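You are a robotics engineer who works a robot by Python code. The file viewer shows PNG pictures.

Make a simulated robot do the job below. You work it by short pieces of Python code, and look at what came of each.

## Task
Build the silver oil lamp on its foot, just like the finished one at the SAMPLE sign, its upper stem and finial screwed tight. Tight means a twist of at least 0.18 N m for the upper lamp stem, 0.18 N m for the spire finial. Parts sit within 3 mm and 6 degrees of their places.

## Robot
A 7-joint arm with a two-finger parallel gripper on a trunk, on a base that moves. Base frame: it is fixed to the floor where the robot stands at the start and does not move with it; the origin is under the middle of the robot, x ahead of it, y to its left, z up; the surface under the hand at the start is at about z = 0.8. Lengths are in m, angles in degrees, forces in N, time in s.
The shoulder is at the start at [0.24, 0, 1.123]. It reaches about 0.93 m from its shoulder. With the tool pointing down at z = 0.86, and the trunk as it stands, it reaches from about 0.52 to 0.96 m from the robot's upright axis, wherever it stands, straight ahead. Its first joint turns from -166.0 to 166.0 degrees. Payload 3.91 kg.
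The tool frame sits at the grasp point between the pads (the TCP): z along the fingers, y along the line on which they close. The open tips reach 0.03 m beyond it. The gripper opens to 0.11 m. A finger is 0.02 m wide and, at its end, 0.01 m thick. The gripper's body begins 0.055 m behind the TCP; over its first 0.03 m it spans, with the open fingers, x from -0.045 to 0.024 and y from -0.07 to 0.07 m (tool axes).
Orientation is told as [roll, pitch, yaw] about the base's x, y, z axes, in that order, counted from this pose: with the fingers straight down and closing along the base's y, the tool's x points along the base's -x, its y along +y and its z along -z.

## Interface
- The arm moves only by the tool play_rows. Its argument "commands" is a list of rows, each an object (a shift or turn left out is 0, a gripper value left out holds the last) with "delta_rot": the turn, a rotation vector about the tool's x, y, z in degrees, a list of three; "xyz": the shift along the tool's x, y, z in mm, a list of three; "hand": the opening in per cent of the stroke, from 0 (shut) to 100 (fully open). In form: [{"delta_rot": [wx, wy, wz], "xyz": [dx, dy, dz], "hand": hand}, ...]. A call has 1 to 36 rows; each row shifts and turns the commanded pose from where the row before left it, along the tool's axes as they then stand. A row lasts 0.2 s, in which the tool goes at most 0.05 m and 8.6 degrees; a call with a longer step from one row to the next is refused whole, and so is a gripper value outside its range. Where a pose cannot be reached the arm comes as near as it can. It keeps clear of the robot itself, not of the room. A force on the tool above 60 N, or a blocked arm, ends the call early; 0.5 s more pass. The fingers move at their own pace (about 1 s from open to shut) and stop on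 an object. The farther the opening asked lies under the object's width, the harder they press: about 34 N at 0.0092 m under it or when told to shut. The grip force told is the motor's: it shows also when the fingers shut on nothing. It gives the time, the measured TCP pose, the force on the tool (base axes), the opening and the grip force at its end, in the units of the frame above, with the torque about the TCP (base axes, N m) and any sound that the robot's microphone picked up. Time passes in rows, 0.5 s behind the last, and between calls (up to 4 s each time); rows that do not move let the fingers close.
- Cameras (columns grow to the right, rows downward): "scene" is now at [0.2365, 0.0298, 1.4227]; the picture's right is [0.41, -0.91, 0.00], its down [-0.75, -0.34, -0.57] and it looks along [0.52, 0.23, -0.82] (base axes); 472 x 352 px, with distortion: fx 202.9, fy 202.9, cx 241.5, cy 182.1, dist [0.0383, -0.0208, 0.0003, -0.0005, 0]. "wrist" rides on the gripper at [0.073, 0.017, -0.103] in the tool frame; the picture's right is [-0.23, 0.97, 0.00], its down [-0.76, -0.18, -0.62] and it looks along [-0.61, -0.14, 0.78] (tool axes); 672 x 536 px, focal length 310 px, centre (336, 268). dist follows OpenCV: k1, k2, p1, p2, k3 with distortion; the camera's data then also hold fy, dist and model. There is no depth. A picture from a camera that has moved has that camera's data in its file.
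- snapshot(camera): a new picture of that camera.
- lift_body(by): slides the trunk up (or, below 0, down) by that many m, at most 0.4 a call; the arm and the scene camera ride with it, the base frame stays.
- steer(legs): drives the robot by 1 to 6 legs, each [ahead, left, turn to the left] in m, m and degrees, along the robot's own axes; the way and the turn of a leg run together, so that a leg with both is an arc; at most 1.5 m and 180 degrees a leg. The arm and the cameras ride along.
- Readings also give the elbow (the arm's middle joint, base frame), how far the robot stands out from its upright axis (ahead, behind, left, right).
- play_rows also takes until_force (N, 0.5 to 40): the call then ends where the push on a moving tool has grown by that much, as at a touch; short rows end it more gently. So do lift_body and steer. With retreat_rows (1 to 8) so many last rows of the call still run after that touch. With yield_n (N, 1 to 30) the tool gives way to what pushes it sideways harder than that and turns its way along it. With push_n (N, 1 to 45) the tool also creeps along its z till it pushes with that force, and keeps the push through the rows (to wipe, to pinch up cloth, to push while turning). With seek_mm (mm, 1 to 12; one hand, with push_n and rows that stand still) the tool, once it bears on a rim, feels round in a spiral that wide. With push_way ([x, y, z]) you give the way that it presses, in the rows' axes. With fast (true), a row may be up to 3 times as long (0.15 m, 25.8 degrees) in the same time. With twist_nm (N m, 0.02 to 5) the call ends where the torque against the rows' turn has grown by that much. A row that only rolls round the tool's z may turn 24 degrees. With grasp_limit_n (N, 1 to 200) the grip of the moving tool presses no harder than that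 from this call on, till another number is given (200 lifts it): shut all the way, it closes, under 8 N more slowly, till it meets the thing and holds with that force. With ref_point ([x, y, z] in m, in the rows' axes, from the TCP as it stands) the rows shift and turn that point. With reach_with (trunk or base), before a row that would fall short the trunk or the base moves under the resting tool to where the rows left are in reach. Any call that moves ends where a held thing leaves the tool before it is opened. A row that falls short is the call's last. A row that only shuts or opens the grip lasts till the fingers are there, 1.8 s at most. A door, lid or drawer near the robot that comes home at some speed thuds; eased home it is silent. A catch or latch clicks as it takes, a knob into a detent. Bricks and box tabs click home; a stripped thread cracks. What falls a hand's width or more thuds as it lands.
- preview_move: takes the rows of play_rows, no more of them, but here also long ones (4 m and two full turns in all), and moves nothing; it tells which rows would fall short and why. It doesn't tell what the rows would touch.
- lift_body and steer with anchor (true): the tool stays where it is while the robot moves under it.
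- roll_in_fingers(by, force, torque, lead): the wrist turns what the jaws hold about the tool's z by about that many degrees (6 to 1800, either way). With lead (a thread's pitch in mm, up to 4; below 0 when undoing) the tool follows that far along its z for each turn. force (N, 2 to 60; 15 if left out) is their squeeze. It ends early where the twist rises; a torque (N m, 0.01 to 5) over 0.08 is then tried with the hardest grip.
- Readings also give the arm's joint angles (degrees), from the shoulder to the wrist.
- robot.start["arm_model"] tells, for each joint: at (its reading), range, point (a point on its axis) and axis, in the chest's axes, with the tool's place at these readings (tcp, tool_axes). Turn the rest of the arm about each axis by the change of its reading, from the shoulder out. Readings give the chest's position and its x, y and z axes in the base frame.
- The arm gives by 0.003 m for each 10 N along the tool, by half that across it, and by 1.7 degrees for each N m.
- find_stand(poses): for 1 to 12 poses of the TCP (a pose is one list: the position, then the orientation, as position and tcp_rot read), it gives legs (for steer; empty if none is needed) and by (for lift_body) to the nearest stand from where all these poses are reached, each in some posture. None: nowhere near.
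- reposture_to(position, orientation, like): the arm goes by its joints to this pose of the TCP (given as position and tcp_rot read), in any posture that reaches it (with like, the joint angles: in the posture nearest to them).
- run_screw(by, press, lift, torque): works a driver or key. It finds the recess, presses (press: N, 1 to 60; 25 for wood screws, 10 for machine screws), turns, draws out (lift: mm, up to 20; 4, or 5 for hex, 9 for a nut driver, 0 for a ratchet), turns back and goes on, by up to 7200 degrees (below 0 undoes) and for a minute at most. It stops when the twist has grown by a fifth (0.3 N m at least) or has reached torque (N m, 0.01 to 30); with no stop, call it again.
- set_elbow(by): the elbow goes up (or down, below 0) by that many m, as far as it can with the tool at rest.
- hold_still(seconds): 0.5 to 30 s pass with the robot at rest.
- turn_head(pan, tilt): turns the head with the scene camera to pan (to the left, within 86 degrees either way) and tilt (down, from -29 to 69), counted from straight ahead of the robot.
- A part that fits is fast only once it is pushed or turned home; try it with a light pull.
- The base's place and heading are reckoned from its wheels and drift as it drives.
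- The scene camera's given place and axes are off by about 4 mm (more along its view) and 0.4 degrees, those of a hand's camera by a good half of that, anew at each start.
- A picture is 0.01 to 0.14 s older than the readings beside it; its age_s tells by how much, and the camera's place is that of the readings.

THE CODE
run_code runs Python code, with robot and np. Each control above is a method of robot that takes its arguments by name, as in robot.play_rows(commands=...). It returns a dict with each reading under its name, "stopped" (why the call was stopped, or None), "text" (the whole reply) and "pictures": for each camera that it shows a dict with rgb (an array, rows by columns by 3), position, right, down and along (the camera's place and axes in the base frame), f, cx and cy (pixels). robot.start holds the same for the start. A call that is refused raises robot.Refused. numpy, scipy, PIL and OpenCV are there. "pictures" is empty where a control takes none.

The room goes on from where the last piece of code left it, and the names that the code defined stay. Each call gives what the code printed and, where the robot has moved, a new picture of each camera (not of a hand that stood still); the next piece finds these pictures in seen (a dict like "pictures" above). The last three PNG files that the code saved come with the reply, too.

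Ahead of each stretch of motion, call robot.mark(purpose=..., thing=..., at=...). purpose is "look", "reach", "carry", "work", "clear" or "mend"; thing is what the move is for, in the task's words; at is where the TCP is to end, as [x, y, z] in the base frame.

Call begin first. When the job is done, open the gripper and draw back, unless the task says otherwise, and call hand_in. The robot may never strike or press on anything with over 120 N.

Request:
begin()

```text
The code runs in /workdir/runs/start0.
time_s: 0.0
position: [0.6361, -0.1284, 1.1321]
tcp_rot: [0.0, 0.0, 0.0]
wrist_force: [0.7, -0.4, -0.2]
ft_torque: [0.01, 0.01, 0.0]
finger_gap: 0.1099
grip_force: 0.1
joint angles: [72.7, 97.9, -62.2, 110.5, -71.7, 112.6, -136.6]
elbow: [0.3754, -0.3294, 1.188]
trunk travel left (down, up): [-0.638, 0.044]
robot x, y, heading: [0.0009, -0.0014, 0.0]
stands out: [0.688, 0.34, 0.34, 0.396]
chest position: [0.1404, -0.0001, 1.1239]
chest axes: [[1.0, 0.0, 0.0], [0.0, 1.0, 0.0], [0.0, 0.0, 1.0]]
head pan, tilt: [24.2, 55.0]
at 0 s; pictures: scene, wrist
```

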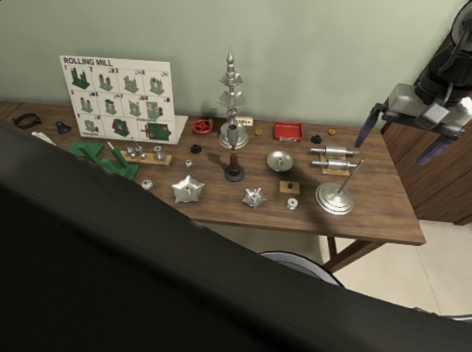

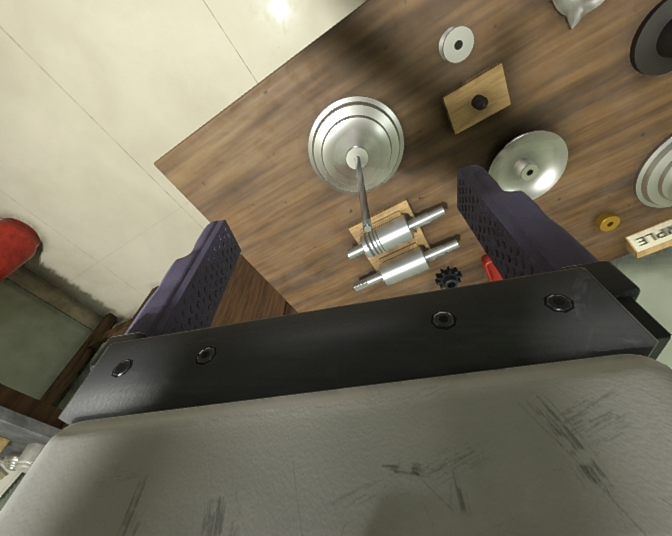

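```python
from PIL import Image
import cv2
print(robot.start.keys())
for k,v in robot.start.items():
    if k not in('pictures',): print(k,v)
P0=robot.start['pictures']
for c in P0:
    print(c,{k:v for k,v in P0[c].items() if k!='rgb'})
def crop(p,x0,y0,x1,y1,s,name):
    im=Image.fromarray(p['rgb'] if isinstance(p,dict) else p).crop((x0,y0,x1,y1)).resize((int((x1-x0)*s),int((y1-y0)*s)),Image.BICUBIC); im.save(name)
crop(P0['scene'],150,30,400,240,5,'a.png')
crop(P0['scene'],0,30,250,240,5,'b.png')
crop(P0['wrist'],280,0,672,310,3,'c.png')
```

```text
dict_keys(['stopped', 'text', 'time_s', 'position', 'tcp_rot', 'wrist_force', 'ft_torque', 'finger_gap', 'grip_force', 'joint angles', 'elbow', 'trunk travel left (down, up)', 'robot x, y, heading', 'stands out', 'chest position', 'chest axes', 'head pan, tilt', 'pictures', 'arm_model'])
stopped None
text time_s: 0.0
position: [0.6361, -0.1284, 1.1321]
tcp_rot: [0.0, 0.0, 0.0]
wrist_force: [0.7, -0.4, -0.2]
ft_torque: [0.01, 0.01, 0.0]
finger_gap: 0.1099
grip_force: 0.1
joint angles: [72.7, 97.9, -62.2, 110.5, -71.7, 112.6, -136.6]
elbow: [0.3754, -0.3294, 1.188]
trunk travel left (down, up): [-0.638, 0.044]
robot x, y, heading: [0.0009, -0.0014, 0.0]
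stands out: [0.688, 0.34, 0.34, 0.396]
chest position: [0.1404, -0.0001, 1.1239]
chest axes: [[1.0, 0.0, 0.0], [0.0, 1.0, 0.0], [0.0, 0.0, 1.0]]
head pan, tilt: [24.2, 55.0]
time_s 0.0
position [0.6361, -0.1284, 1.1321]
tcp_rot [0.0, 0.0, 0.0]
wrist_force [0.7, -0.4, -0.2]
ft_torque [0.01, 0.01, 0.0]
finger_gap 0.1099
grip_force 0.1
joint angles [72.7, 97.9, -62.2, 110.5, -71.7, 112.6, -136.6]
elbow [0.3754, -0.3294, 1.188]
trunk travel left (down, up) [-0.638, 0.044]
robot x, y, heading [0.0009, -0.0014, 0.0]
stands out [0.688, 0.34, 0.34, 0.396]
chest position [0.1404, -0.0001, 1.1239]
chest axes [[1.0, 0.0, 0.0], [0.0, 1.0, 0.0], [0.0, 0.0, 1.0]]
head pan, tilt [24.2, 55.0]
arm_model {'at': [72.74, 97.85, -62.23, 110.48, -71.72, 112.61, -136.63], 'range': [[-164.0, 164.0], [-66.0, 124.0], [-147.0, 147.0], [2.0, 147.0], [-164.0, 164.0], [-115.0, 115.0], [-172.0, 172.0]], 'point': [[0.1, 0.0, 0.1], [0.1, 0.0, 0.0], [0.1317, -0.1022, 0.0148], [0.2349, -0.3292, 0.0655], [0.3322, -0.2834, 0.12], [0.4964, -0.1283, 0.2141], [0.4964, -0.1283, 0.1441]], 'axis': [[0.0, 0.0, -1.0], [-0.955, -0.2966, 0.0], [0.2939, -0.946, 0.1366], [-0.4808, -0.0228, 0.8765], [0.6711, 0.6338, 0.3846], [-0.6866, 0.727, 0.0], [0.0, 0.0, -1.0]], 'slides': [False, False, False, False, False, False, False], 'tcp': [0.4964, -0.1283, 0.0091], 'tool_axes': [[-1.0, 0.0, 0.0], [0.0, 1.0, 0.0], [0.0, 0.0, -1.0]]}
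scene {'position': array([0.2365, 0.0298, 1.4227]), 'right': array([ 0.4093, -0.9124,  0.    ]), 'down': array([-0.7476, -0.3354, -0.5733]), 'along': array([ 0.5231,  0.2346, -0.8193]), 'f': 202.9, 'cx': 241.5, 'cy': 182.1, 'fy': 202.9, 'dist': array([ 0.0383, -0.0208,  0.0003, -0.0005,  0.    ]), 'model': 'radial', 'age_s': 0.043}
wrist {'position': array([ 0.5643, -0.1118,  1.2354]), 'right': array([2.289e-01, 9.734e-01, 4.000e-04]), 'down': array([ 0.7605, -0.1791,  0.6242]), 'along': array([ 0.6077, -0.1426, -0.7813]), 'f': 309.6, 'cx': 336.0, 'cy': 268.0, 'age_s': 0.028}
at 0 s; pictures: a.png, b.png, c.png
```

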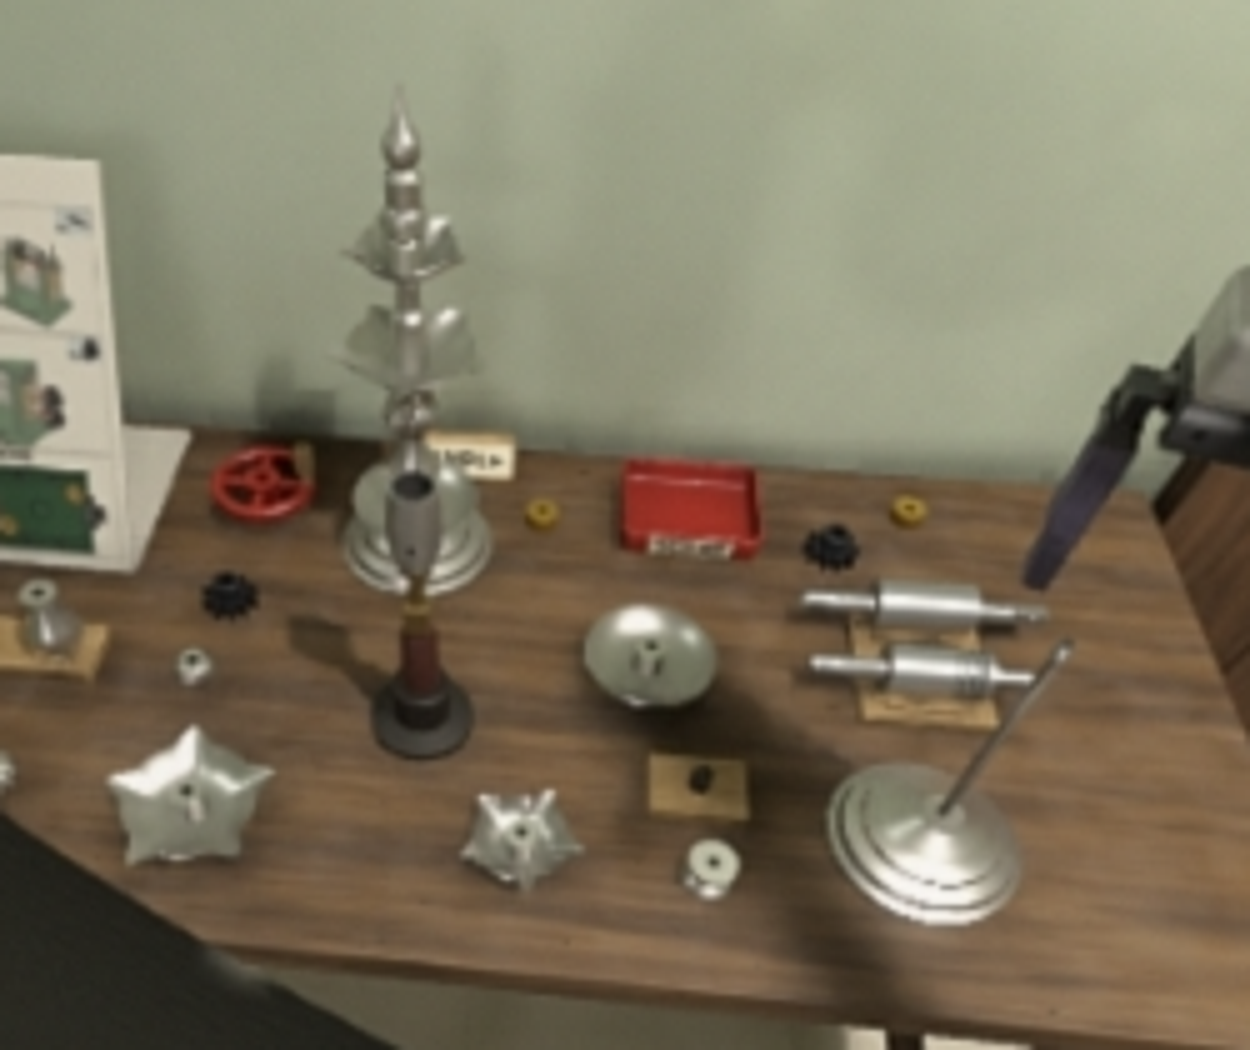

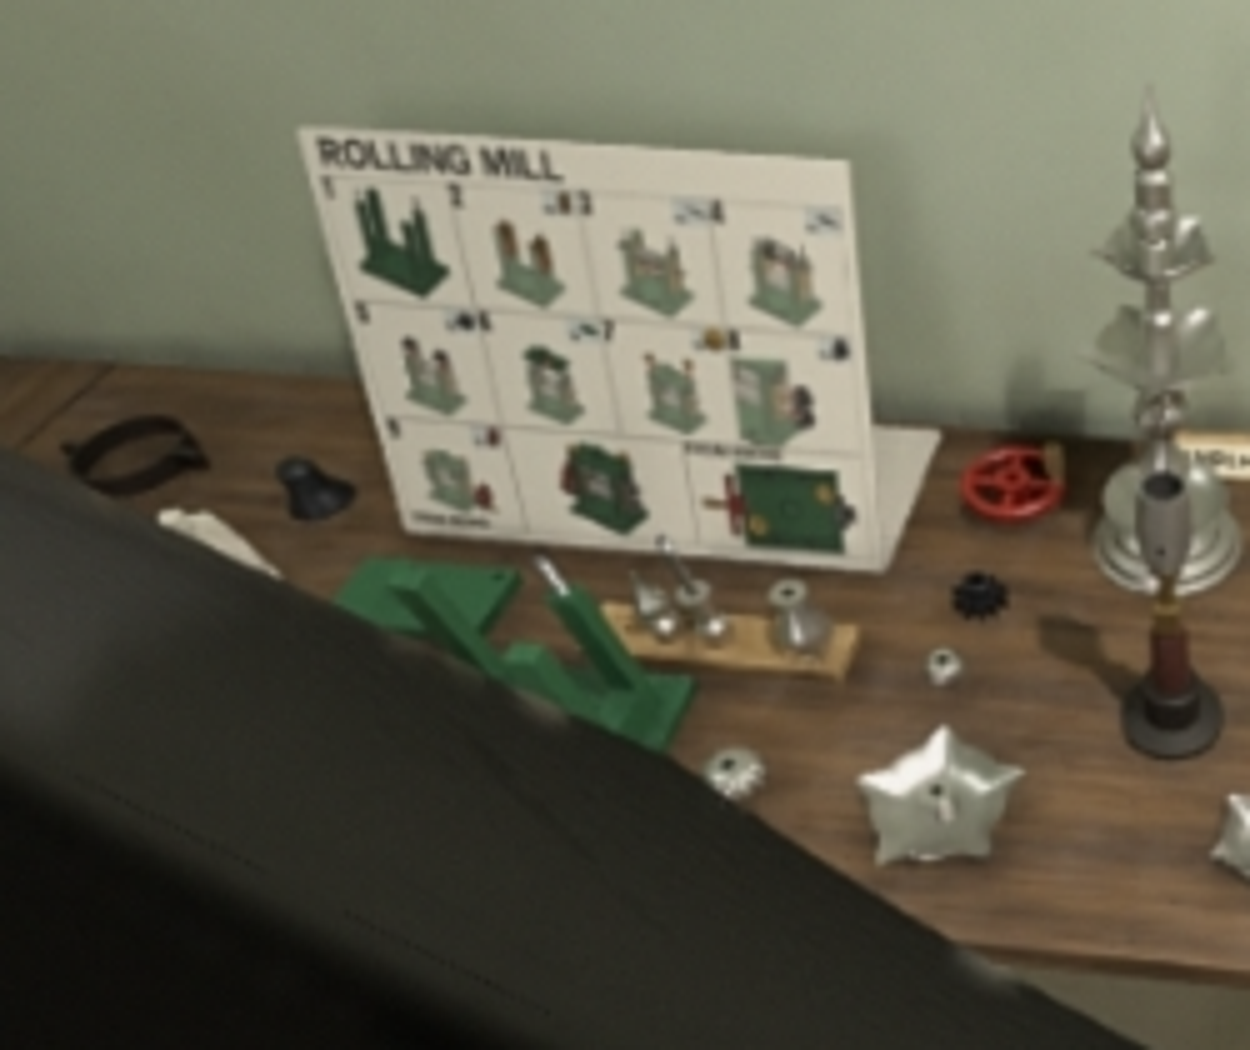

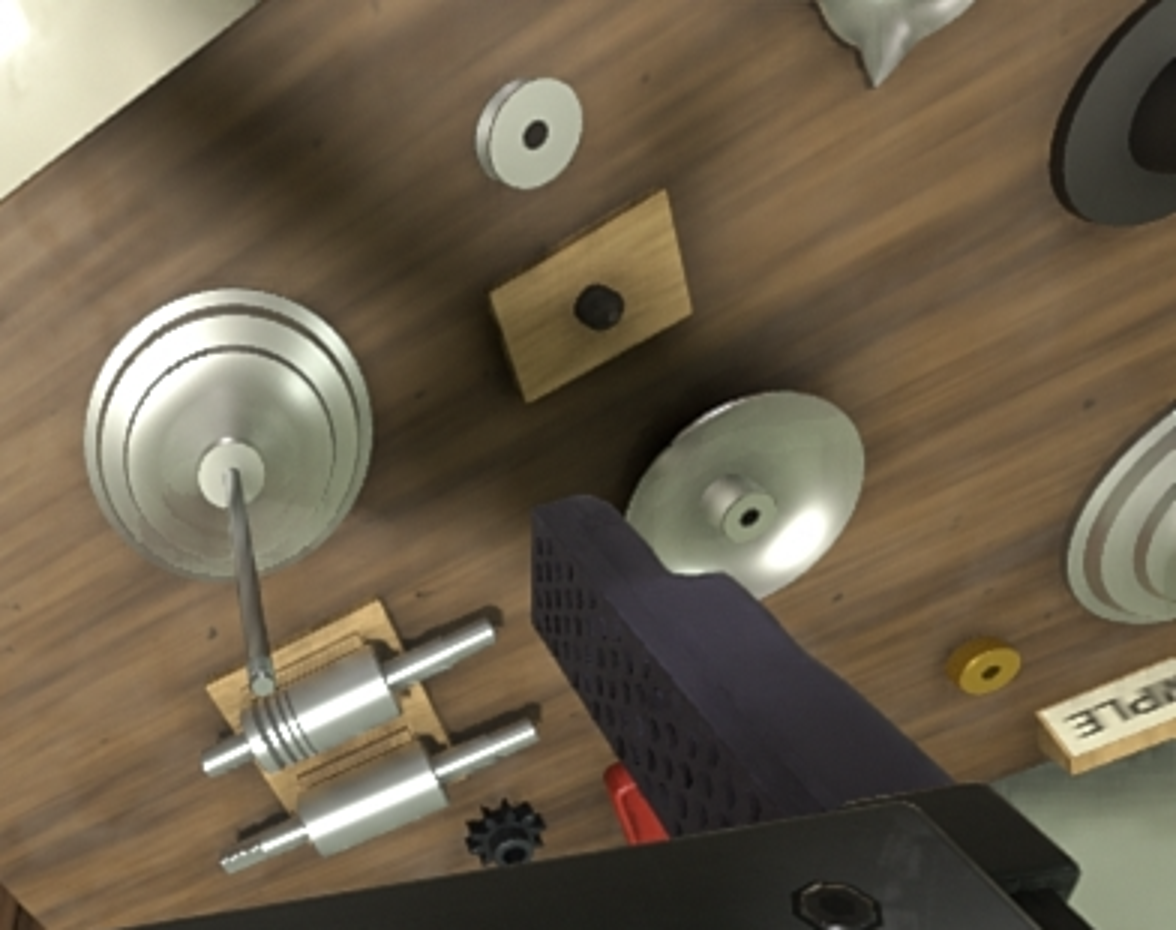

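```python
def ray(p,u,v):
    f=p['f'];fy=p.get('fy',f)
    if 'dist' in p and p['dist'] is not None:
        K=np.array([[f,0,p['cx']],[0,fy,p['cy']],[0,0,1.]])
        x,y=cv2.undistortPoints(np.array([[[u,v]]],float),K,np.array(p['dist'],float))[0,0]
    else: x,y=(u-p['cx'])/f,(v-p['cy'])/fy
    d=x*np.array(p['right'])+y*np.array(p['down'])+np.array(p['along'])
    return np.array(p['position'],float),d/np.linalg.norm(d)
def onz(p,u,v,z):
    o,d=ray(p,u,v); return o+d*(z-o[2])/d[2]
def proj(p,X):
    X=np.asarray(X,float); D=X-np.array(p['position'])
    x=D@np.array(p['right']);y=D@np.array(p['down']);z=D@np.array(p['along'])
    x=x/z;y=y/z
    if 'dist' in p and p['dist'] is not None:
        k1,k2,p1,p2,k3=p['dist'];r2=x*x+y*y;g=1+k1*r2+k2*r2*r2+k3*r2**3
        x,y=x*g+2*p1*x*y+p2*(r2+2*x*x),y*g+p1*(r2+2*y*y)+2*p2*x*y
    return np.stack([p['cx']+p['f']*x,p['cy']+p.get('fy',p['f'])*y],-1)
def tri(obs):
    A=np.zeros((3,3));b=np.zeros(3);R=[]
    for p,u,v in obs:
        o,d=ray(p,u,v);M=np.eye(3)-np.outer(d,d);A+=M;b+=M@o;R.append((o,M))
    X=np.linalg.solve(A,b);return X,[round(float(np.linalg.norm(M@(X-o)))*1000,1) for o,M in R]
np.set_printoptions(precision=4,suppress=True,linewidth=150)
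S=P0['scene'];W=P0['wrist']
sa=lambda x,y:(150+x/5-.5,30+y/5-.5); sb=lambda x,y:(x/5-.5,30+y/5-.5); wc=lambda x,y:(280+x/3-.5,y/3-.5)
for n,a,b in [('rodtop',(1066,645),(262,686)),('rodbase',(944,811),(231,473)),('spool',(714,862),(536,134)),('bowlhub',(651,646),(749,516)),('brass',(543,509),(990,672)),('blockcorner',(749,818),(490,294)),('blockc2',(650,756),(692,311)),('gear',(835,533),(513,852))]:
    print(n,tri([(S,*sa(*a)),(W,*wc(*b))]))
print('tablecorner',tri([(S,425,242),(W,155,162)]))
def topview(p,x0,x1,y0,y1,z,res,name):
    xs=np.arange(x1,x0,-res);ys=np.arange(y1,y0,-res)
    X,Y=np.meshgrid(xs,ys,indexing='ij');uv=proj(p,np.stack([X,Y,np.full_like(X,z)],-1)).astype(np.float32)
    im=cv2.remap(p['rgb'],uv[...,0],uv[...,1],cv2.INTER_CUBIC)
    if name:
        im=im.copy()
        for x in np.arange(np.ceil(x0*10)/10,x1,.1):
            r=int((x1-x)/res);cv2.line(im,(0,r),(im.shape[1],r),(0,255,255),1);cv2.putText(im,'%.1f'%x,(0,r),0,.5,(255,255,0))
        for y in np.arange(np.ceil(y0*10)/10,y1,.1):
            r=int((y1-y)/res);cv2.line(im,(r,0),(r,im.shape[0]),(0,255,255),1);cv2.putText(im,'%.1f'%y,(r,15),0,.5,(255,255,0))
        Image.fromarray(im).save(name)
    return im
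topview(S,0.1,1.1,-.4,1.0,0.8,.001,'a.png');
```

```text
rodtop (array([ 0.7057, -0.1174,  1.0071]), [0.5, 0.5])
rodbase (array([ 0.7006, -0.1164,  0.8461]), [0.9, 0.9])
spool (array([0.6138, 0.0119, 0.825 ]), [0.2, 0.2])
bowlhub (array([0.7835, 0.1103, 0.8209]), [1.1, 1.1])
brass (array([0.9046, 0.2489, 0.8138]), [0.9, 0.9])
blockcorner (array([ 0.6654, -0.0015,  0.813 ]), [0.8, 0.8])
blockc2 (array([0.6911, 0.0795, 0.8098]), [0.1, 0.1])
gear (array([0.9781, 0.0068, 0.8129]), [1.8, 1.8])
tablecorner (array([ 0.6566, -0.3929,  0.8052]), [0.0, 0.0])
at 0 s; pictures: a.png
```

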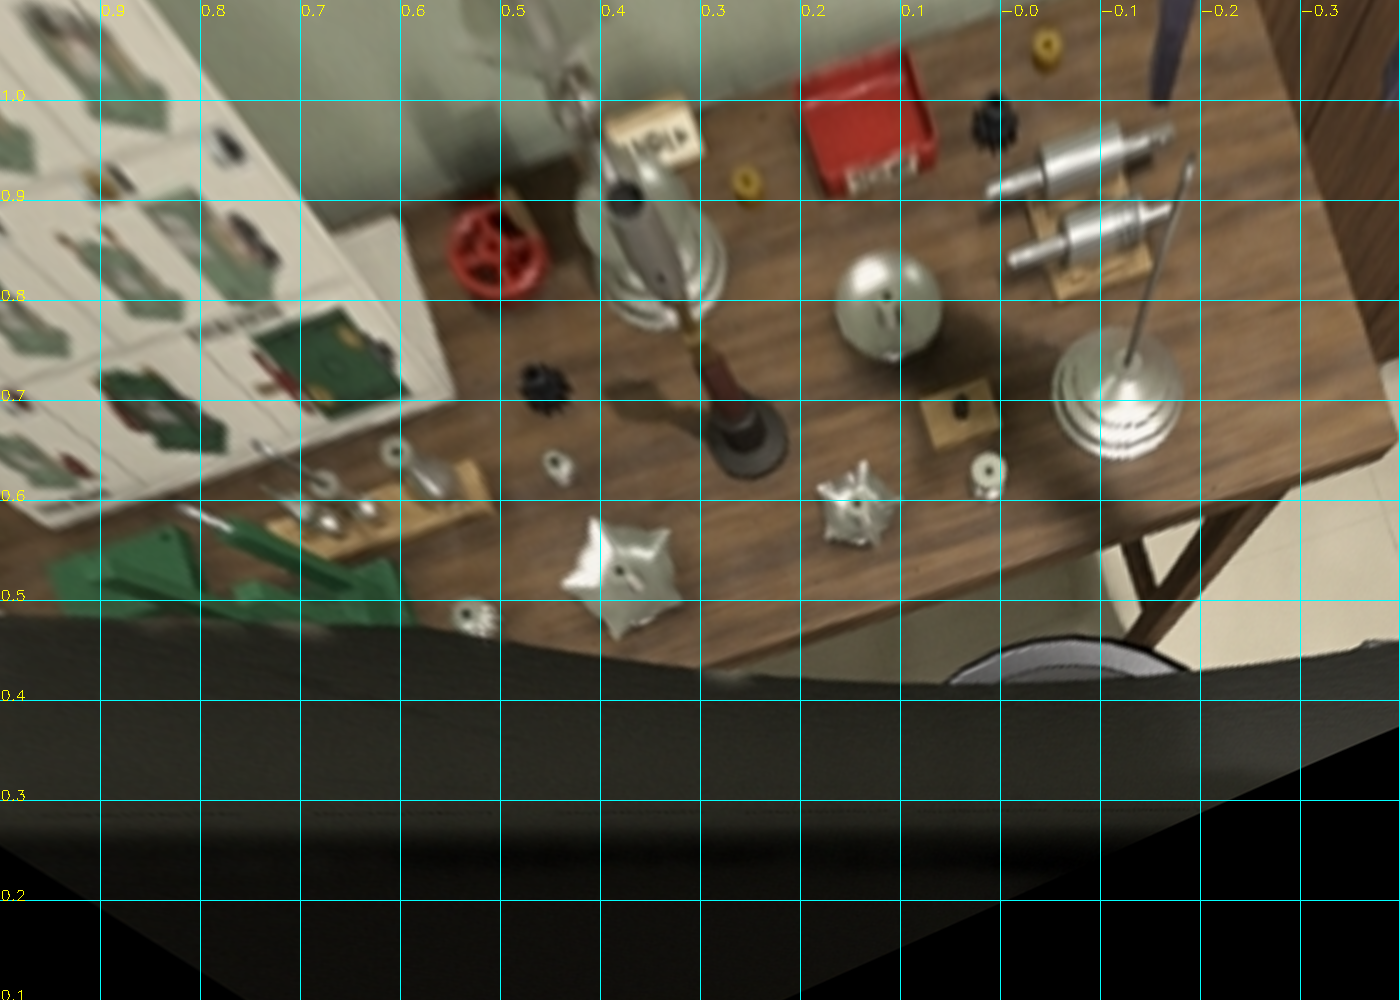

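```python
def snap(c,n=1):
    ps=[robot.snapshot(camera=c)['pictures'][c] for i in range(n)]
    p=dict(ps[-1]);p['rgb']=np.clip(np.mean([q['rgb'].astype(float) for q in ps],0)+.5,0,255).astype(np.uint8);return p
S=snap('scene',6);W=snap('wrist',4)
def crop(p,x0,y0,x1,y1,s,name,grid=0):
    im=Image.fromarray(p['rgb'] if isinstance(p,dict) else p).crop((x0,y0,x1,y1)).resize((int((x1-x0)*s),int((y1-y0)*s)),Image.LANCZOS)
    im=np.array(im)
    if grid:
        for x in range((x0//grid+1)*grid,x1,grid):
            c=int((x-x0+.5)*s);cv2.line(im,(c,0),(c,10),(0,255,255),1);cv2.putText(im,str(x),(c-12,22),0,.4,(255,255,0))
        for y in range((y0//grid+1)*grid,y1,grid):
            c=int((y-y0+.5)*s);cv2.line(im,(0,c),(10,c),(0,255,255),1);cv2.putText(im,str(y),(12,c+4),0,.4,(255,255,0))
    if name: Image.fromarray(im).save(name)
    return im
crop(S,195,40,275,160,10,'a.png',10)
crop(S,110,130,220,210,11,'b.png',10);
print(robot.snapshot(camera='scene')['text'])
```

```text
taken
at 0 s; pictures: a.png, b.png
```

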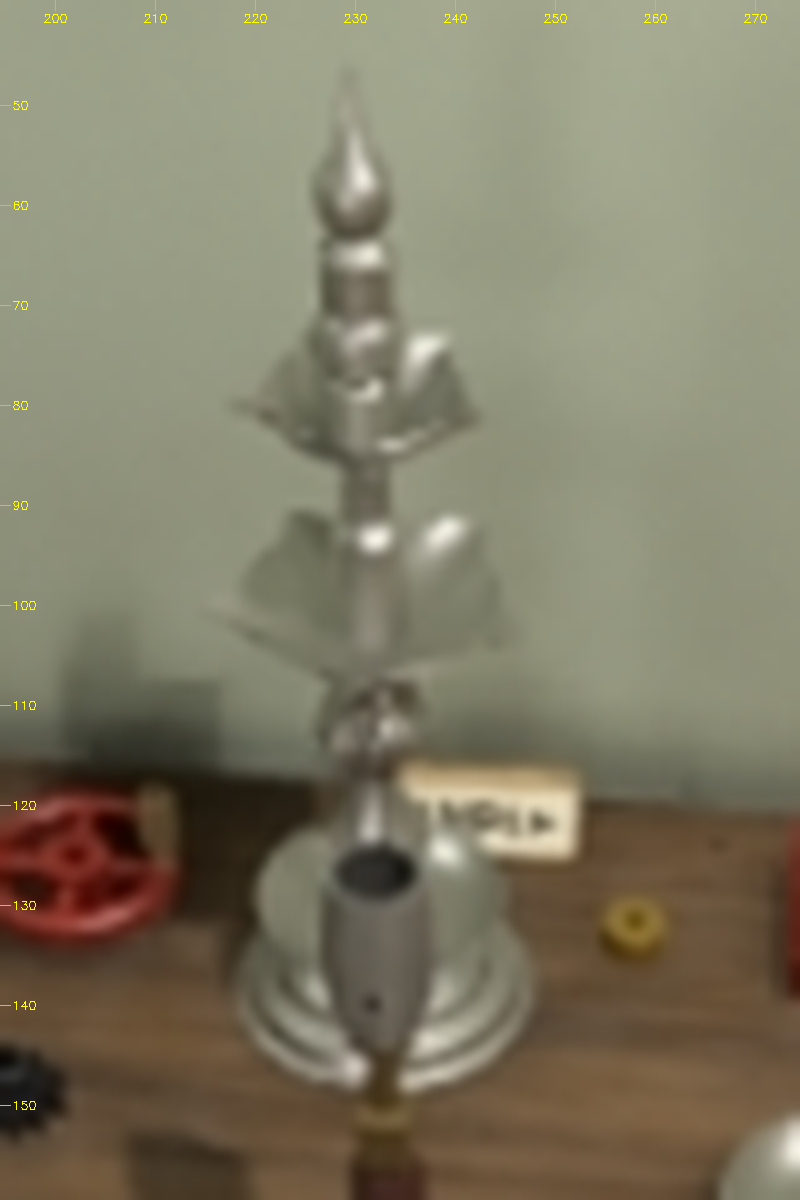

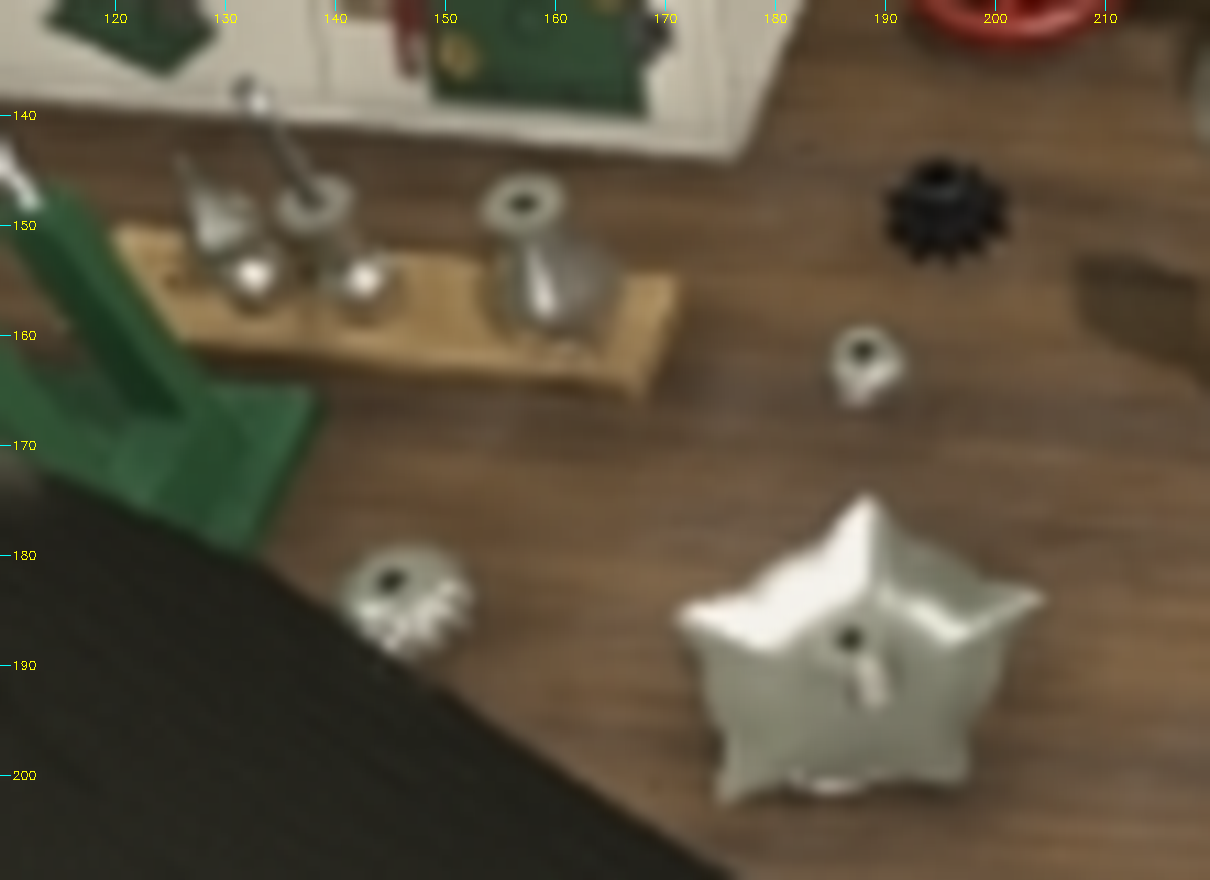

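```python
from scipy.spatial.transform import Rotation as Rot, Slerp
from scipy.optimize import least_squares
AM=robot.start['arm_model']
R0=np.diag([-1.,1,-1])
def rpy2R(r): return Rot.from_euler('xyz',r,degrees=True).as_matrix()@R0
def R2rpy(R): return Rot.from_matrix(R@R0.T).as_euler('xyz',degrees=True)
def fk(q,chest=(0.1404,0,1.1239)):
    T=np.eye(4);pts=[]
    for i in range(7):
        p=np.array(AM['point'][i]);a=np.array(AM['axis'][i]);a=a/np.linalg.norm(a)
        pts.append(T[:3,:3]@p+T[:3,3]+chest)
        R=Rot.from_rotvec(a*np.radians(q[i]-AM['at'][i])).as_matrix();M=np.eye(4);M[:3,:3]=R;M[:3,3]=p-R@p;T=T@M
    return T[:3,:3]@np.array(AM['tcp'])+T[:3,3]+chest,T[:3,:3]@np.array(AM['tool_axes']).T,np.array(pts)
print(fk(np.zeros(7)))
def zon(p,u,v,xy):
    o,d=ray(p,u,v);t=((np.array(xy)-o[:2])@d[:2])/(d[:2]@d[:2]);X=o+d*t;return X[2],np.cross(d[:2]/np.linalg.norm(d[:2]),X[:2]-xy)
c=onz(S,232.8,137.5,0.806);print(c)
for v in [46,58,63,70,76,80,93,100,112,120,129]: print(v,zon(S,231,v,c[:2]))
t=onz(S,*sa(422,715),0.805);print('torch',t,zon(S,232,126.5,t[:2]))
crop(S,340,0,472,180,6,'a.png',10)
crop(S,230,140,370,225,9,'b.png',10);
```

```text
(array([0.2405, 0.0001, 0.1989]), array([[-1.    , -0.0001,  0.0001],
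       [-0.0001,  1.    ,  0.0001],
       [-0.0001,  0.0001, -1.    ]]), array([[ 0.2404,  0.    ,  1.2239],
       [ 0.2404,  0.    ,  1.1239],
       [ 0.2404, -0.    ,  1.0159],
       [ 0.2757, -0.    ,  0.7639],
       [ 0.2404,  0.0001,  0.6486],
       [ 0.2404,  0.0001,  0.4039],
       [ 0.2404,  0.0001,  0.3339]]))
[0.832  0.3386 0.806 ]
46 (np.float64(1.1589269310004022), array(-0.0075))
58 (np.float64(1.1266542436577685), array(-0.0061))
63 (np.float64(1.1123300506786533), array(-0.0054))
70 (np.float64(1.0913222561799787), array(-0.0045))
76 (np.float64(1.072362296580105), array(-0.0037))
80 (np.float64(1.0591979899363593), array(-0.0031))
93 (np.float64(1.013219325303157), array(-0.0011))
100 (np.float64(0.9862160314119881), array(0.0001))
112 (np.float64(0.9357085061055466), array(0.0023))
120 (np.float64(0.8986854134764215), array(0.0039))
129 (np.float64(0.8533555392512553), array(0.0058))
torch [0.66   0.2517 0.805 ] (np.float64(1.0259810294635294), array(-0.0013))
at 0 s; pictures: a.png, b.png
```

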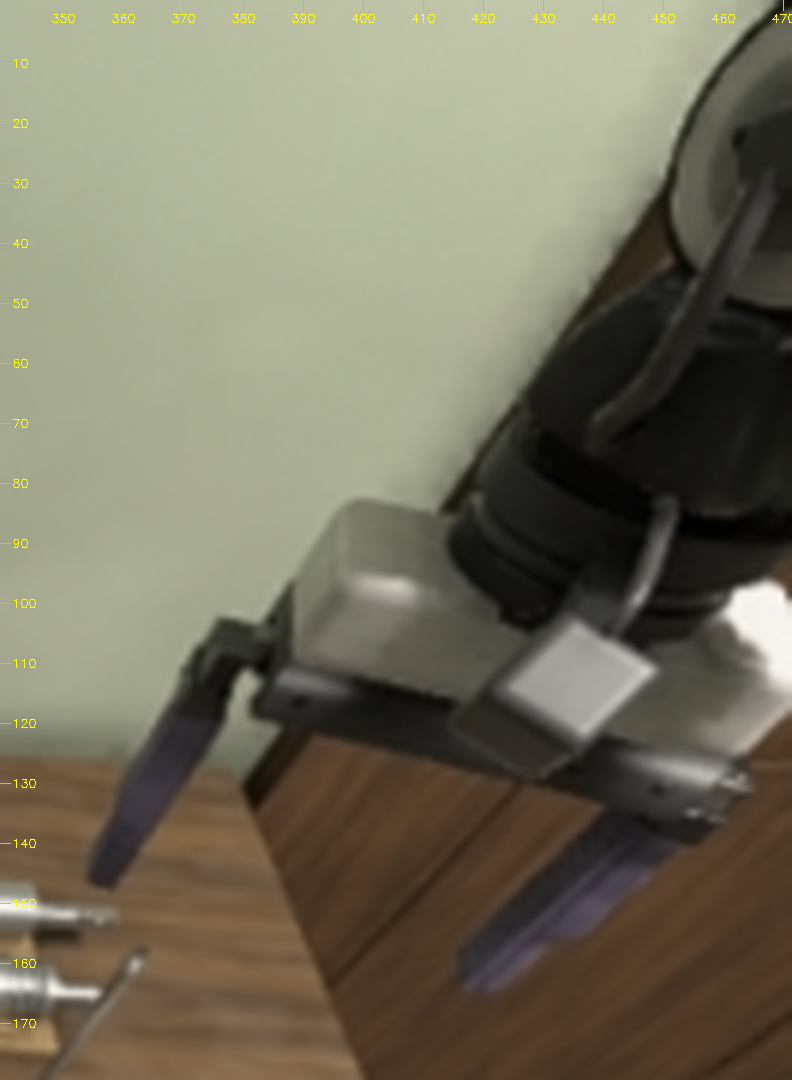

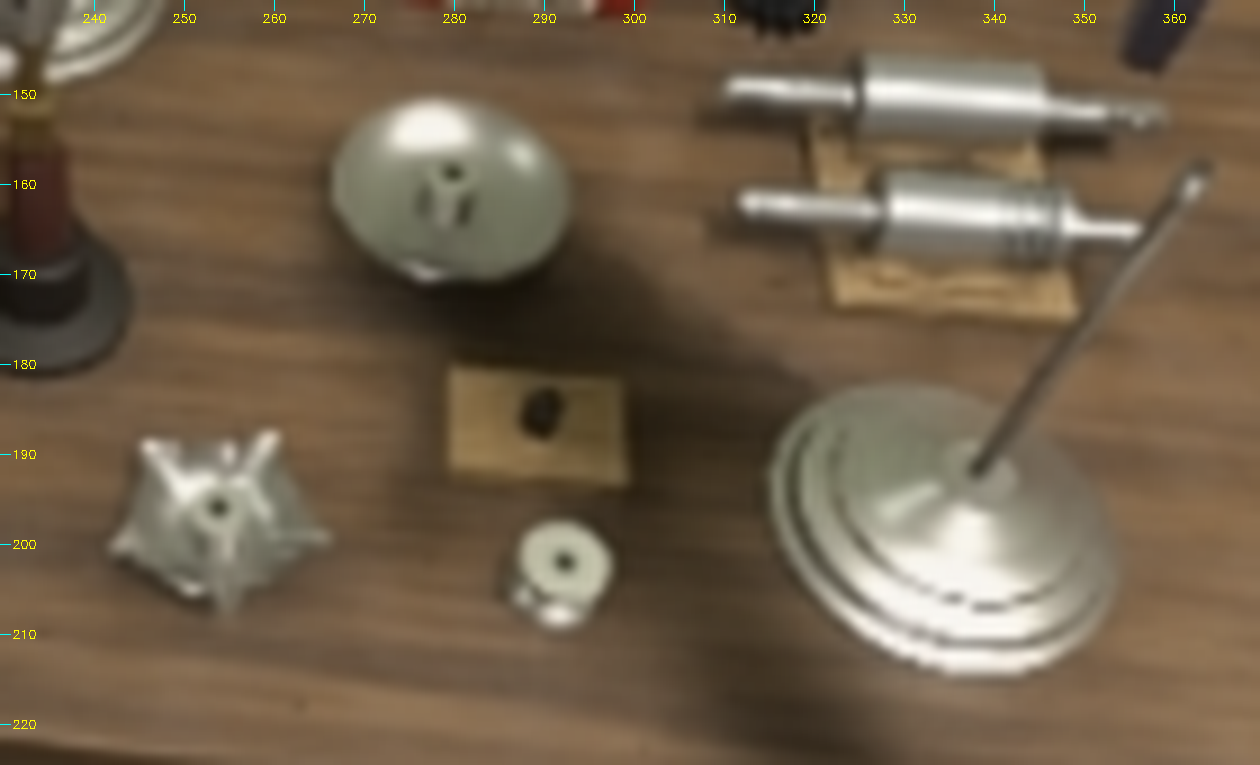

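```python
ST={'p':np.array(robot.start['position']),'R':rpy2R(robot.start['tcp_rot']),'r':robot.start}
def upd(r,show=True):
    ST['p']=np.array(r['position']);ST['R']=rpy2R(r['tcp_rot']);ST['r']=r
    if show: print(r['text'])
    return r
def Rtilt(phi,th):
    a,t=np.radians([phi,th]);z=np.array([np.cos(a)*np.sin(t),np.sin(a)*np.sin(t),-np.cos(t)]);x=np.array([np.cos(a)*np.cos(t),np.sin(a)*np.cos(t),np.sin(t)])
    return np.stack([x,np.cross(z,x),z],1)
CAMp=ST['R'].T@(W['position']-ST['p']);CAMR=ST['R'].T@np.stack([W['right'],W['down'],W['along']],1)
def camat(p,R):
    A=R@CAMR;return dict(position=p+R@CAMp,right=A[:,0],down=A[:,1],along=A[:,2],f=W['f'],cx=W['cx'],cy=W['cy'])
from scipy.ndimage import gaussian_filter1d
def path(wps,v=0.04,w=7.5,blend=0.6,start=None,ease=True):
    # wps: list of (pos,R or None); gives list of poses, one per row, corners rounded
    p0,Rs=(ST['p'],ST['R']) if start is None else start
    P=[np.array(p0,float)];RR=[Rs]
    for q in wps: P.append(np.array(q[0],float));RR.append(RR[-1] if q[1] is None else q[1])
    T=[0]
    for i in range(1,len(P)):
        T.append(T[-1]+max(np.linalg.norm(P[i]-P[i-1])/v,np.degrees(Rot.from_matrix(RR[i-1].T@RR[i]).magnitude())/w,1e-3))
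    T=np.array(T);P=np.array(P);sl=Slerp(T,Rot.from_matrix(RR))
    dt=0.02;pad=2*blend if ease else 0
    tt=np.arange(-4*blend-1,T[-1]+4*blend+1,dt);tc=np.clip(tt,0,T[-1])
    X=np.stack([np.interp(tc,T,P[:,k]) for k in range(3)],1);Q=sl(tc).as_quat()
    for i in range(1,len(Q)):
        if Q[i]@Q[i-1]<0:Q[i]*=-1
    if ease: X=gaussian_filter1d(X,blend/dt,axis=0,mode='nearest',truncate=2);Q=gaussian_filter1d(Q,blend/dt,axis=0,mode='nearest',truncate=2)
    n=max(1,int(np.ceil(T[-1]+2*pad*0.6)));ts=np.linspace(-pad*.6,T[-1]+pad*.6,n+1)[1:]
    out=[(X[np.argmin(abs(tt-t))],Rot.from_quat(Q[np.argmin(abs(tt-t))]).as_matrix()) for t in ts]
    out[-1]=(P[-1],RR[-1]);return out
def rows(poses,hand=None,start=None):
    p,R=(ST['p'],ST['R']) if start is None else start;o=[]
    for i,(q,Q) in enumerate(poses):
        d={'xyz':[float(x) for x in R.T@(q-p)*1000],'delta_rot':[float(x) for x in Rot.from_matrix(R.T@Q).as_rotvec(degrees=True)]}
        if hand is not None:
            h=hand(i,len(poses)) if callable(hand) else hand
            if h is not None:d['hand']=float(h)
        o.append(d);p,R=q,Q
    return o
def prev(wps,start=None,**k):
    ps=path(wps,start=start,**k)
    if len(ps)>36: ps=ps[::-1][::2][::-1]
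    r=robot.preview_move(commands=rows(ps));print(len(ps),r['text']);return r
def go(wps,hand=None,v=0.04,w=7.5,blend=0.6,ease=True,show=True,still=0,**k):
    rs=rows(path(wps,v,w,blend,ease=ease),hand)+[{'xyz':[0,0,0]}]*still
    for i in range(0,len(rs),36):
        r=robot.play_rows(commands=rs[i:i+36],**k)
        if r['stopped']:break
    return upd(r,show)
SAMP=np.array([0.832,0.3386])
Rl=rpy2R([62,0,-8]);pl=np.array([0.735,0.04,1.075])-Rl@CAMp
print(pl,pl+Rl[:,2]*.03)
c=camat(pl,Rl);im=W['rgb'].copy()
for z,r in[(0.8,.065),(0.86,.05),(.93,.02),(.99,.06),(1.06,.04),(1.16,.003)]:
    a=np.linspace(0,6.3,40);uv=proj(c,np.stack([SAMP[0]+r*np.cos(a),SAMP[1]+r*np.sin(a),z+0*a],1));cv2.polylines(im,[uv.astype(np.int32)],True,(255,255,0))
Image.fromarray(im).save('a.png')
r=prev([(pl,Rl)]);print(r.keys())
```

```text
[0.8177 0.1126 1.0118] [0.8214 0.1388 0.9978]
10 every row is in reach
dict_keys(['stopped', 'text', 'every row is in reach', 'pictures'])
at 0 s; pictures: scene, wrist, a.png
```

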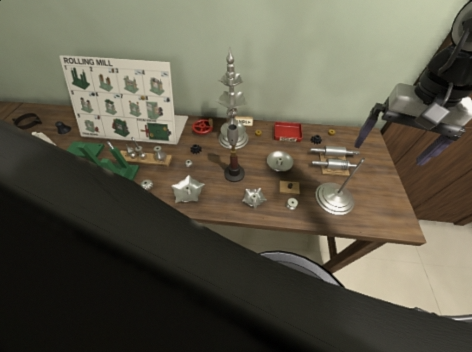

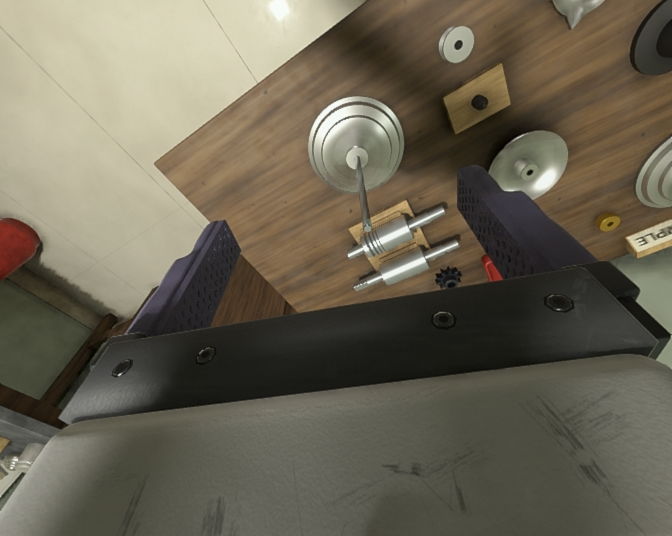

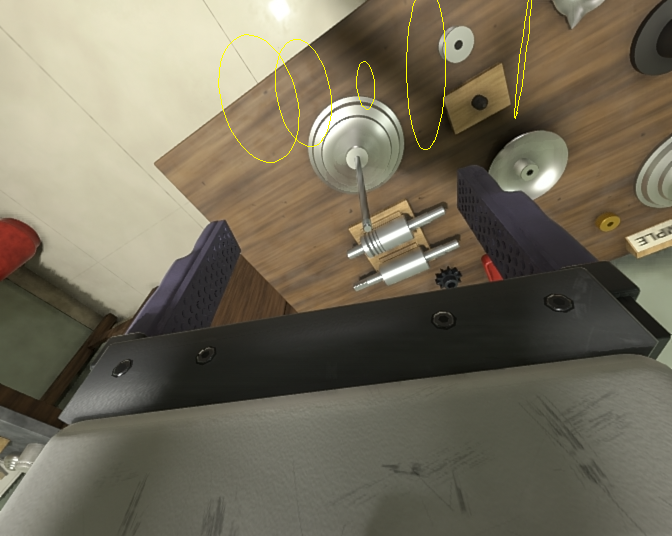

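```python
LIM=np.array(AM['range'])
def ik(p,R,q0,chest):
    def f(q):
        a,B,_=fk(q,chest);return np.r_[(a-p)*1000,Rot.from_matrix(B@R.T).as_rotvec(degrees=True)*3,(q-q0)*0.03]
    s=least_squares(f,np.clip(q0,LIM[:,0]+.01,LIM[:,1]-.01),bounds=(LIM[:,0],LIM[:,1]),max_nfev=30);return s.x,np.linalg.norm(s.fun[:6])
FOOT=np.array([0.702,-0.117])
OBS={'rod':(FOOT,1.01,.005),'torch':(np.array([.66,.252]),1.03,.02),'sample':(SAMP,1.16,.04)}
def sim(wps,start=None,q=None,every=2,**k):
    q=np.array(ST['r']['joint angles']) if q is None else q;ch=np.array(ST['r']['chest position'])
    ps=path(wps,start=start,**k)
    for i,(p,R) in enumerate(ps):
        q,e=ik(p,R,q,ch);_,_,J=fk(q,ch)
        sp=[(J[3]+(J[5]-J[3])*t,.06) for t in np.linspace(0,1,10)]+[(p-R[:,2]*d,.05) for d in(.12,.16)]+[(p+R@CAMp,.028)]+[(p+R@np.array([-.01,y,-.085]),.035) for y in(-.05,0,.05)]+[(p+R@np.array([0,y,z]),.012) for y in(-.06,0,.06) for z in(-.03,.02)]
        cl={n:round(min(np.hypot(np.linalg.norm(c[:2]-o[0]),max(0,c[2]-o[1]))-r-o[2] for c,r in sp),3) for n,o in OBS.items()}
        if i%every==0 or i==len(ps)-1: print(i,p.round(3),q.round(0),'e%.1f'%e,'elb',J[3].round(2),{a:float(b) for a,b in cl.items()})
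    return q
Rl=rpy2R([70,0,0]);pl=np.array([0.745,0.07,1.08])-Rl@CAMp
c=camat(pl,Rl);im=W['rgb'].copy()
for z,r in[(0.8,.065),(0.86,.05),(.93,.02),(.99,.06),(1.06,.04),(1.16,.003)]:
    a=np.linspace(0,6.3,40);uv=proj(c,np.stack([SAMP[0]+r*np.cos(a),SAMP[1]+r*np.sin(a),z+0*a],1));cv2.polylines(im,[uv.astype(np.int32)],True,(255,255,0))
Image.fromarray(im).save('a.png')
sim([(pl,Rl)]);prev([(pl,Rl)]);
```

```text
0 [ 0.643 -0.117  1.128] [  72.   97.  -62.  110.  -71.  111. -136.] e0.0 elb [ 0.38 -0.33  1.18] {'rod': 0.097, 'torch': 0.287, 'sample': 0.375}
2 [ 0.679 -0.059  1.108] [  65.   91.  -63.  106.  -69.  103. -133.] e0.0 elb [ 0.42 -0.31  1.14] {'rod': 0.049, 'torch': 0.228, 'sample': 0.316}
4 [0.717 0.001 1.086] [  59.   84.  -64.  102.  -68.   94. -132.] e0.0 elb [ 0.45 -0.29  1.1 ] {'rod': 0.067, 'torch': 0.177, 'sample': 0.247}
6 [0.755 0.062 1.064] [  53.   76.  -64.   97.  -68.   85. -134.] e0.0 elb [ 0.48 -0.26  1.05] {'rod': 0.087, 'torch': 0.144, 'sample': 0.181}
8 [0.793 0.123 1.043] [  45.   68.  -63.   91.  -67.   76. -140.] e0.0 elb [ 0.5  -0.22  1.  ] {'rod': 0.016, 'torch': 0.134, 'sample': 0.121}
10 [0.817 0.161 1.029] [  40.   63.  -61.   85.  -65.   71. -146.] e0.0 elb [ 0.51 -0.19  0.98] {'rod': -0.022, 'torch': 0.14, 'sample': 0.087}
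11 every row is in reach
at 0 s; pictures: scene, wrist, a.png
```

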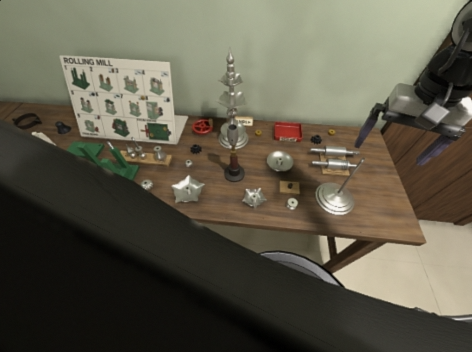

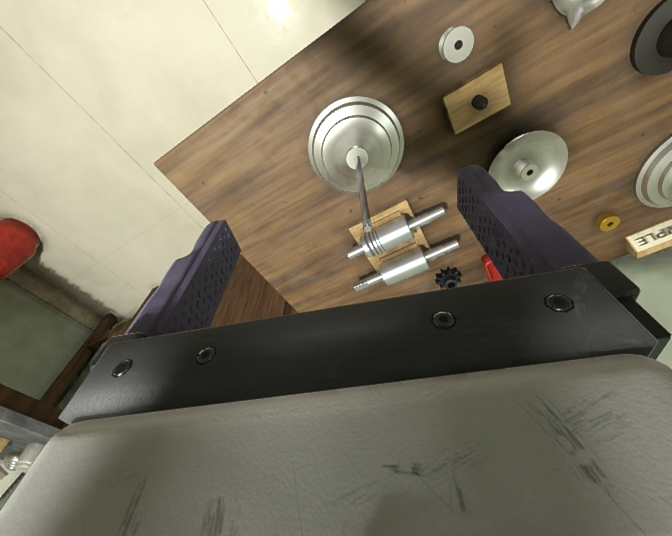

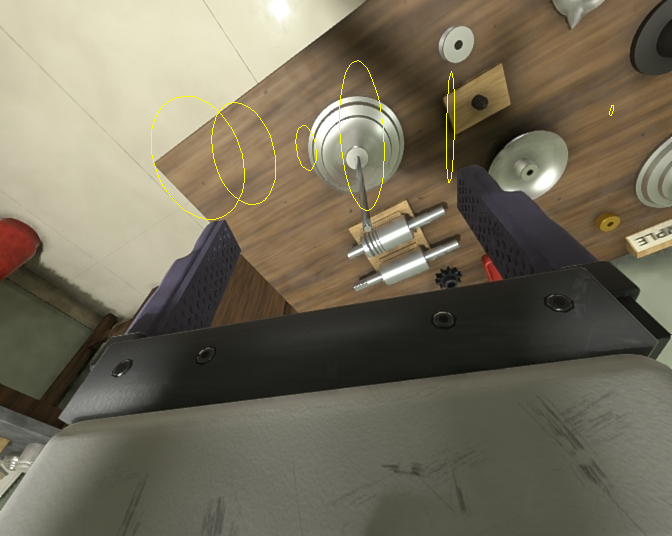

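```python
Rl=rpy2R([68,0,-22]);az=np.radians(54);pl=np.r_[SAMP-0.285*np.array([np.cos(az),np.sin(az)]),1.085]-Rl@CAMp
c=camat(pl,Rl);im=W['rgb'].copy()
for z,r in[(0.8,.065),(0.86,.05),(.93,.02),(.99,.06),(1.06,.04),(1.16,.003)]:
    a=np.linspace(0,6.3,40);uv=proj(c,np.stack([SAMP[0]+r*np.cos(a),SAMP[1]+r*np.sin(a),z+0*a],1));print(z,uv.min(0),uv.max(0))
wp=[([0.70,0.0,1.11],rpy2R([34,0,-11])),(pl,Rl)]
sim(wp);prev(wp);
```

```text
0.8 [156.0198  71.3927] [250.0722 197.8308]
0.86 [215.7054  76.9691] [281.168  182.0821]
0.93 [300.0285 100.0483] [321.2743 146.3103]
0.99 [343.213   29.1913] [390.5439 186.2409]
1.06 [452.3468  38.3365] [462.9272 156.8201]
1.16 [625.5669  70.7902] [629.7007  81.8036]
0 [ 0.641 -0.119  1.131] [  72.   97.  -62.  110.  -71.  111. -135.] e0.0 elb [ 0.38 -0.33  1.18] {'rod': 0.101, 'torch': 0.29, 'sample': 0.379}
2 [ 0.663 -0.073  1.123] [  68.   93.  -62.  109.  -68.  104. -128.] e0.0 elb [ 0.4  -0.32  1.16] {'rod': 0.072, 'torch': 0.245, 'sample': 0.333}
4 [ 0.688 -0.024  1.114] [  65.   87.  -61.  108.  -67.   95. -122.] e0.0 elb [ 0.42 -0.31  1.12] {'rod': 0.063, 'torch': 0.205, 'sample': 0.277}
6 [0.713 0.033 1.094] [  62.   80.  -63.  110.  -71.   83. -117.] e0.0 elb [ 0.44 -0.3   1.08] {'rod': 0.089, 'torch': 0.164, 'sample': 0.219}
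8 [0.737 0.095 1.064] [  58.   71.  -66.  113.  -80.   69. -113.] e0.0 elb [ 0.45 -0.28  1.02] {'rod': 0.089, 'torch': 0.126, 'sample': 0.158}
10 [0.76  0.153 1.036] [  55.   62.  -70.  114.  -89.   55. -111.] e0.0 elb [ 0.45 -0.24  0.96] {'rod': 0.044, 'torch': 0.103, 'sample': 0.104}
11 [0.765 0.164 1.031] [  54.   60.  -71.  114.  -90.   53. -111.] e0.0 elb [ 0.46 -0.24  0.95] {'rod': 0.039, 'torch': 0.1, 'sample': 0.094}
12 every row is in reach
at 0 s; pictures: scene, wrist
```

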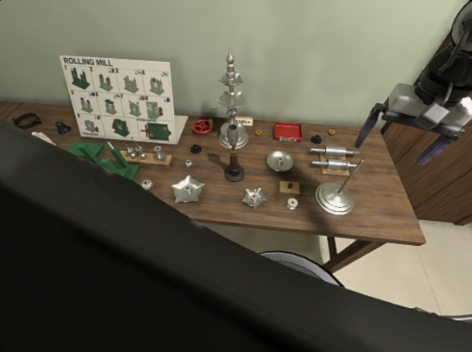

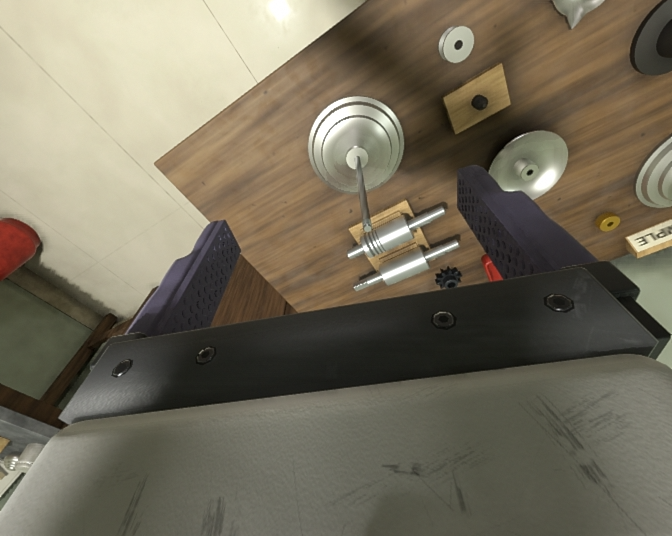

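```python
Rl=rpy2R([64,0,-22]);pl=np.r_[SAMP-0.28*np.array([np.cos(az),np.sin(az)]),1.10]-Rl@CAMp
robot.mark(purpose='look',thing='sample lamp',at=pl.tolist())
r=go([([0.70,0.0,1.115],rpy2R([32,0,-11])),(pl,Rl)]);print(pl)
W1=snap('wrist',4);S1=snap('scene',3)
im=np.rot90(W1['rgb'][0:240,120:672]).copy()
Image.fromarray(im[:300]).resize((240*4,300*4),Image.LANCZOS).save('a.png')
Image.fromarray(im[252:]).resize((240*4,300*4),Image.LANCZOS).save('b.png')
```

```text
time_s: 2.7
position: [0.7643, 0.1628, 1.0397]
tcp_rot: [64.3, 0.1, -22.1]
wrist_force: [0.0, -0.1, 0.6]
ft_torque: [0.03, -0.01, 0.04]
finger_gap: 0.1099
grip_force: 0.1
joint angles: [55.4, 72.3, -77.2, 113.1, -83.9, 46.1, -108.9]
elbow: [0.4643, -0.2674, 1.0219]
joints allow a turn about the tool's z of: [360.0, -60.0]
trunk travel left (down, up): [-0.638, 0.044]
robot x, y, heading: [0.0009, -0.0014, 0.0]
stands out: [0.794, 0.34, 0.34, 0.342]
chest position: [0.1411, -0.0003, 1.1235]
chest axes: [[1.0, 0.0, 0.0], [0.0, 1.0, 0.0001], [0.0, -0.0001, 1.0]]
head pan, tilt: [24.2, 55.0]
[0.766  0.1645 1.0398]
at 3 s; pictures: scene, wrist, a.png, b.png
```

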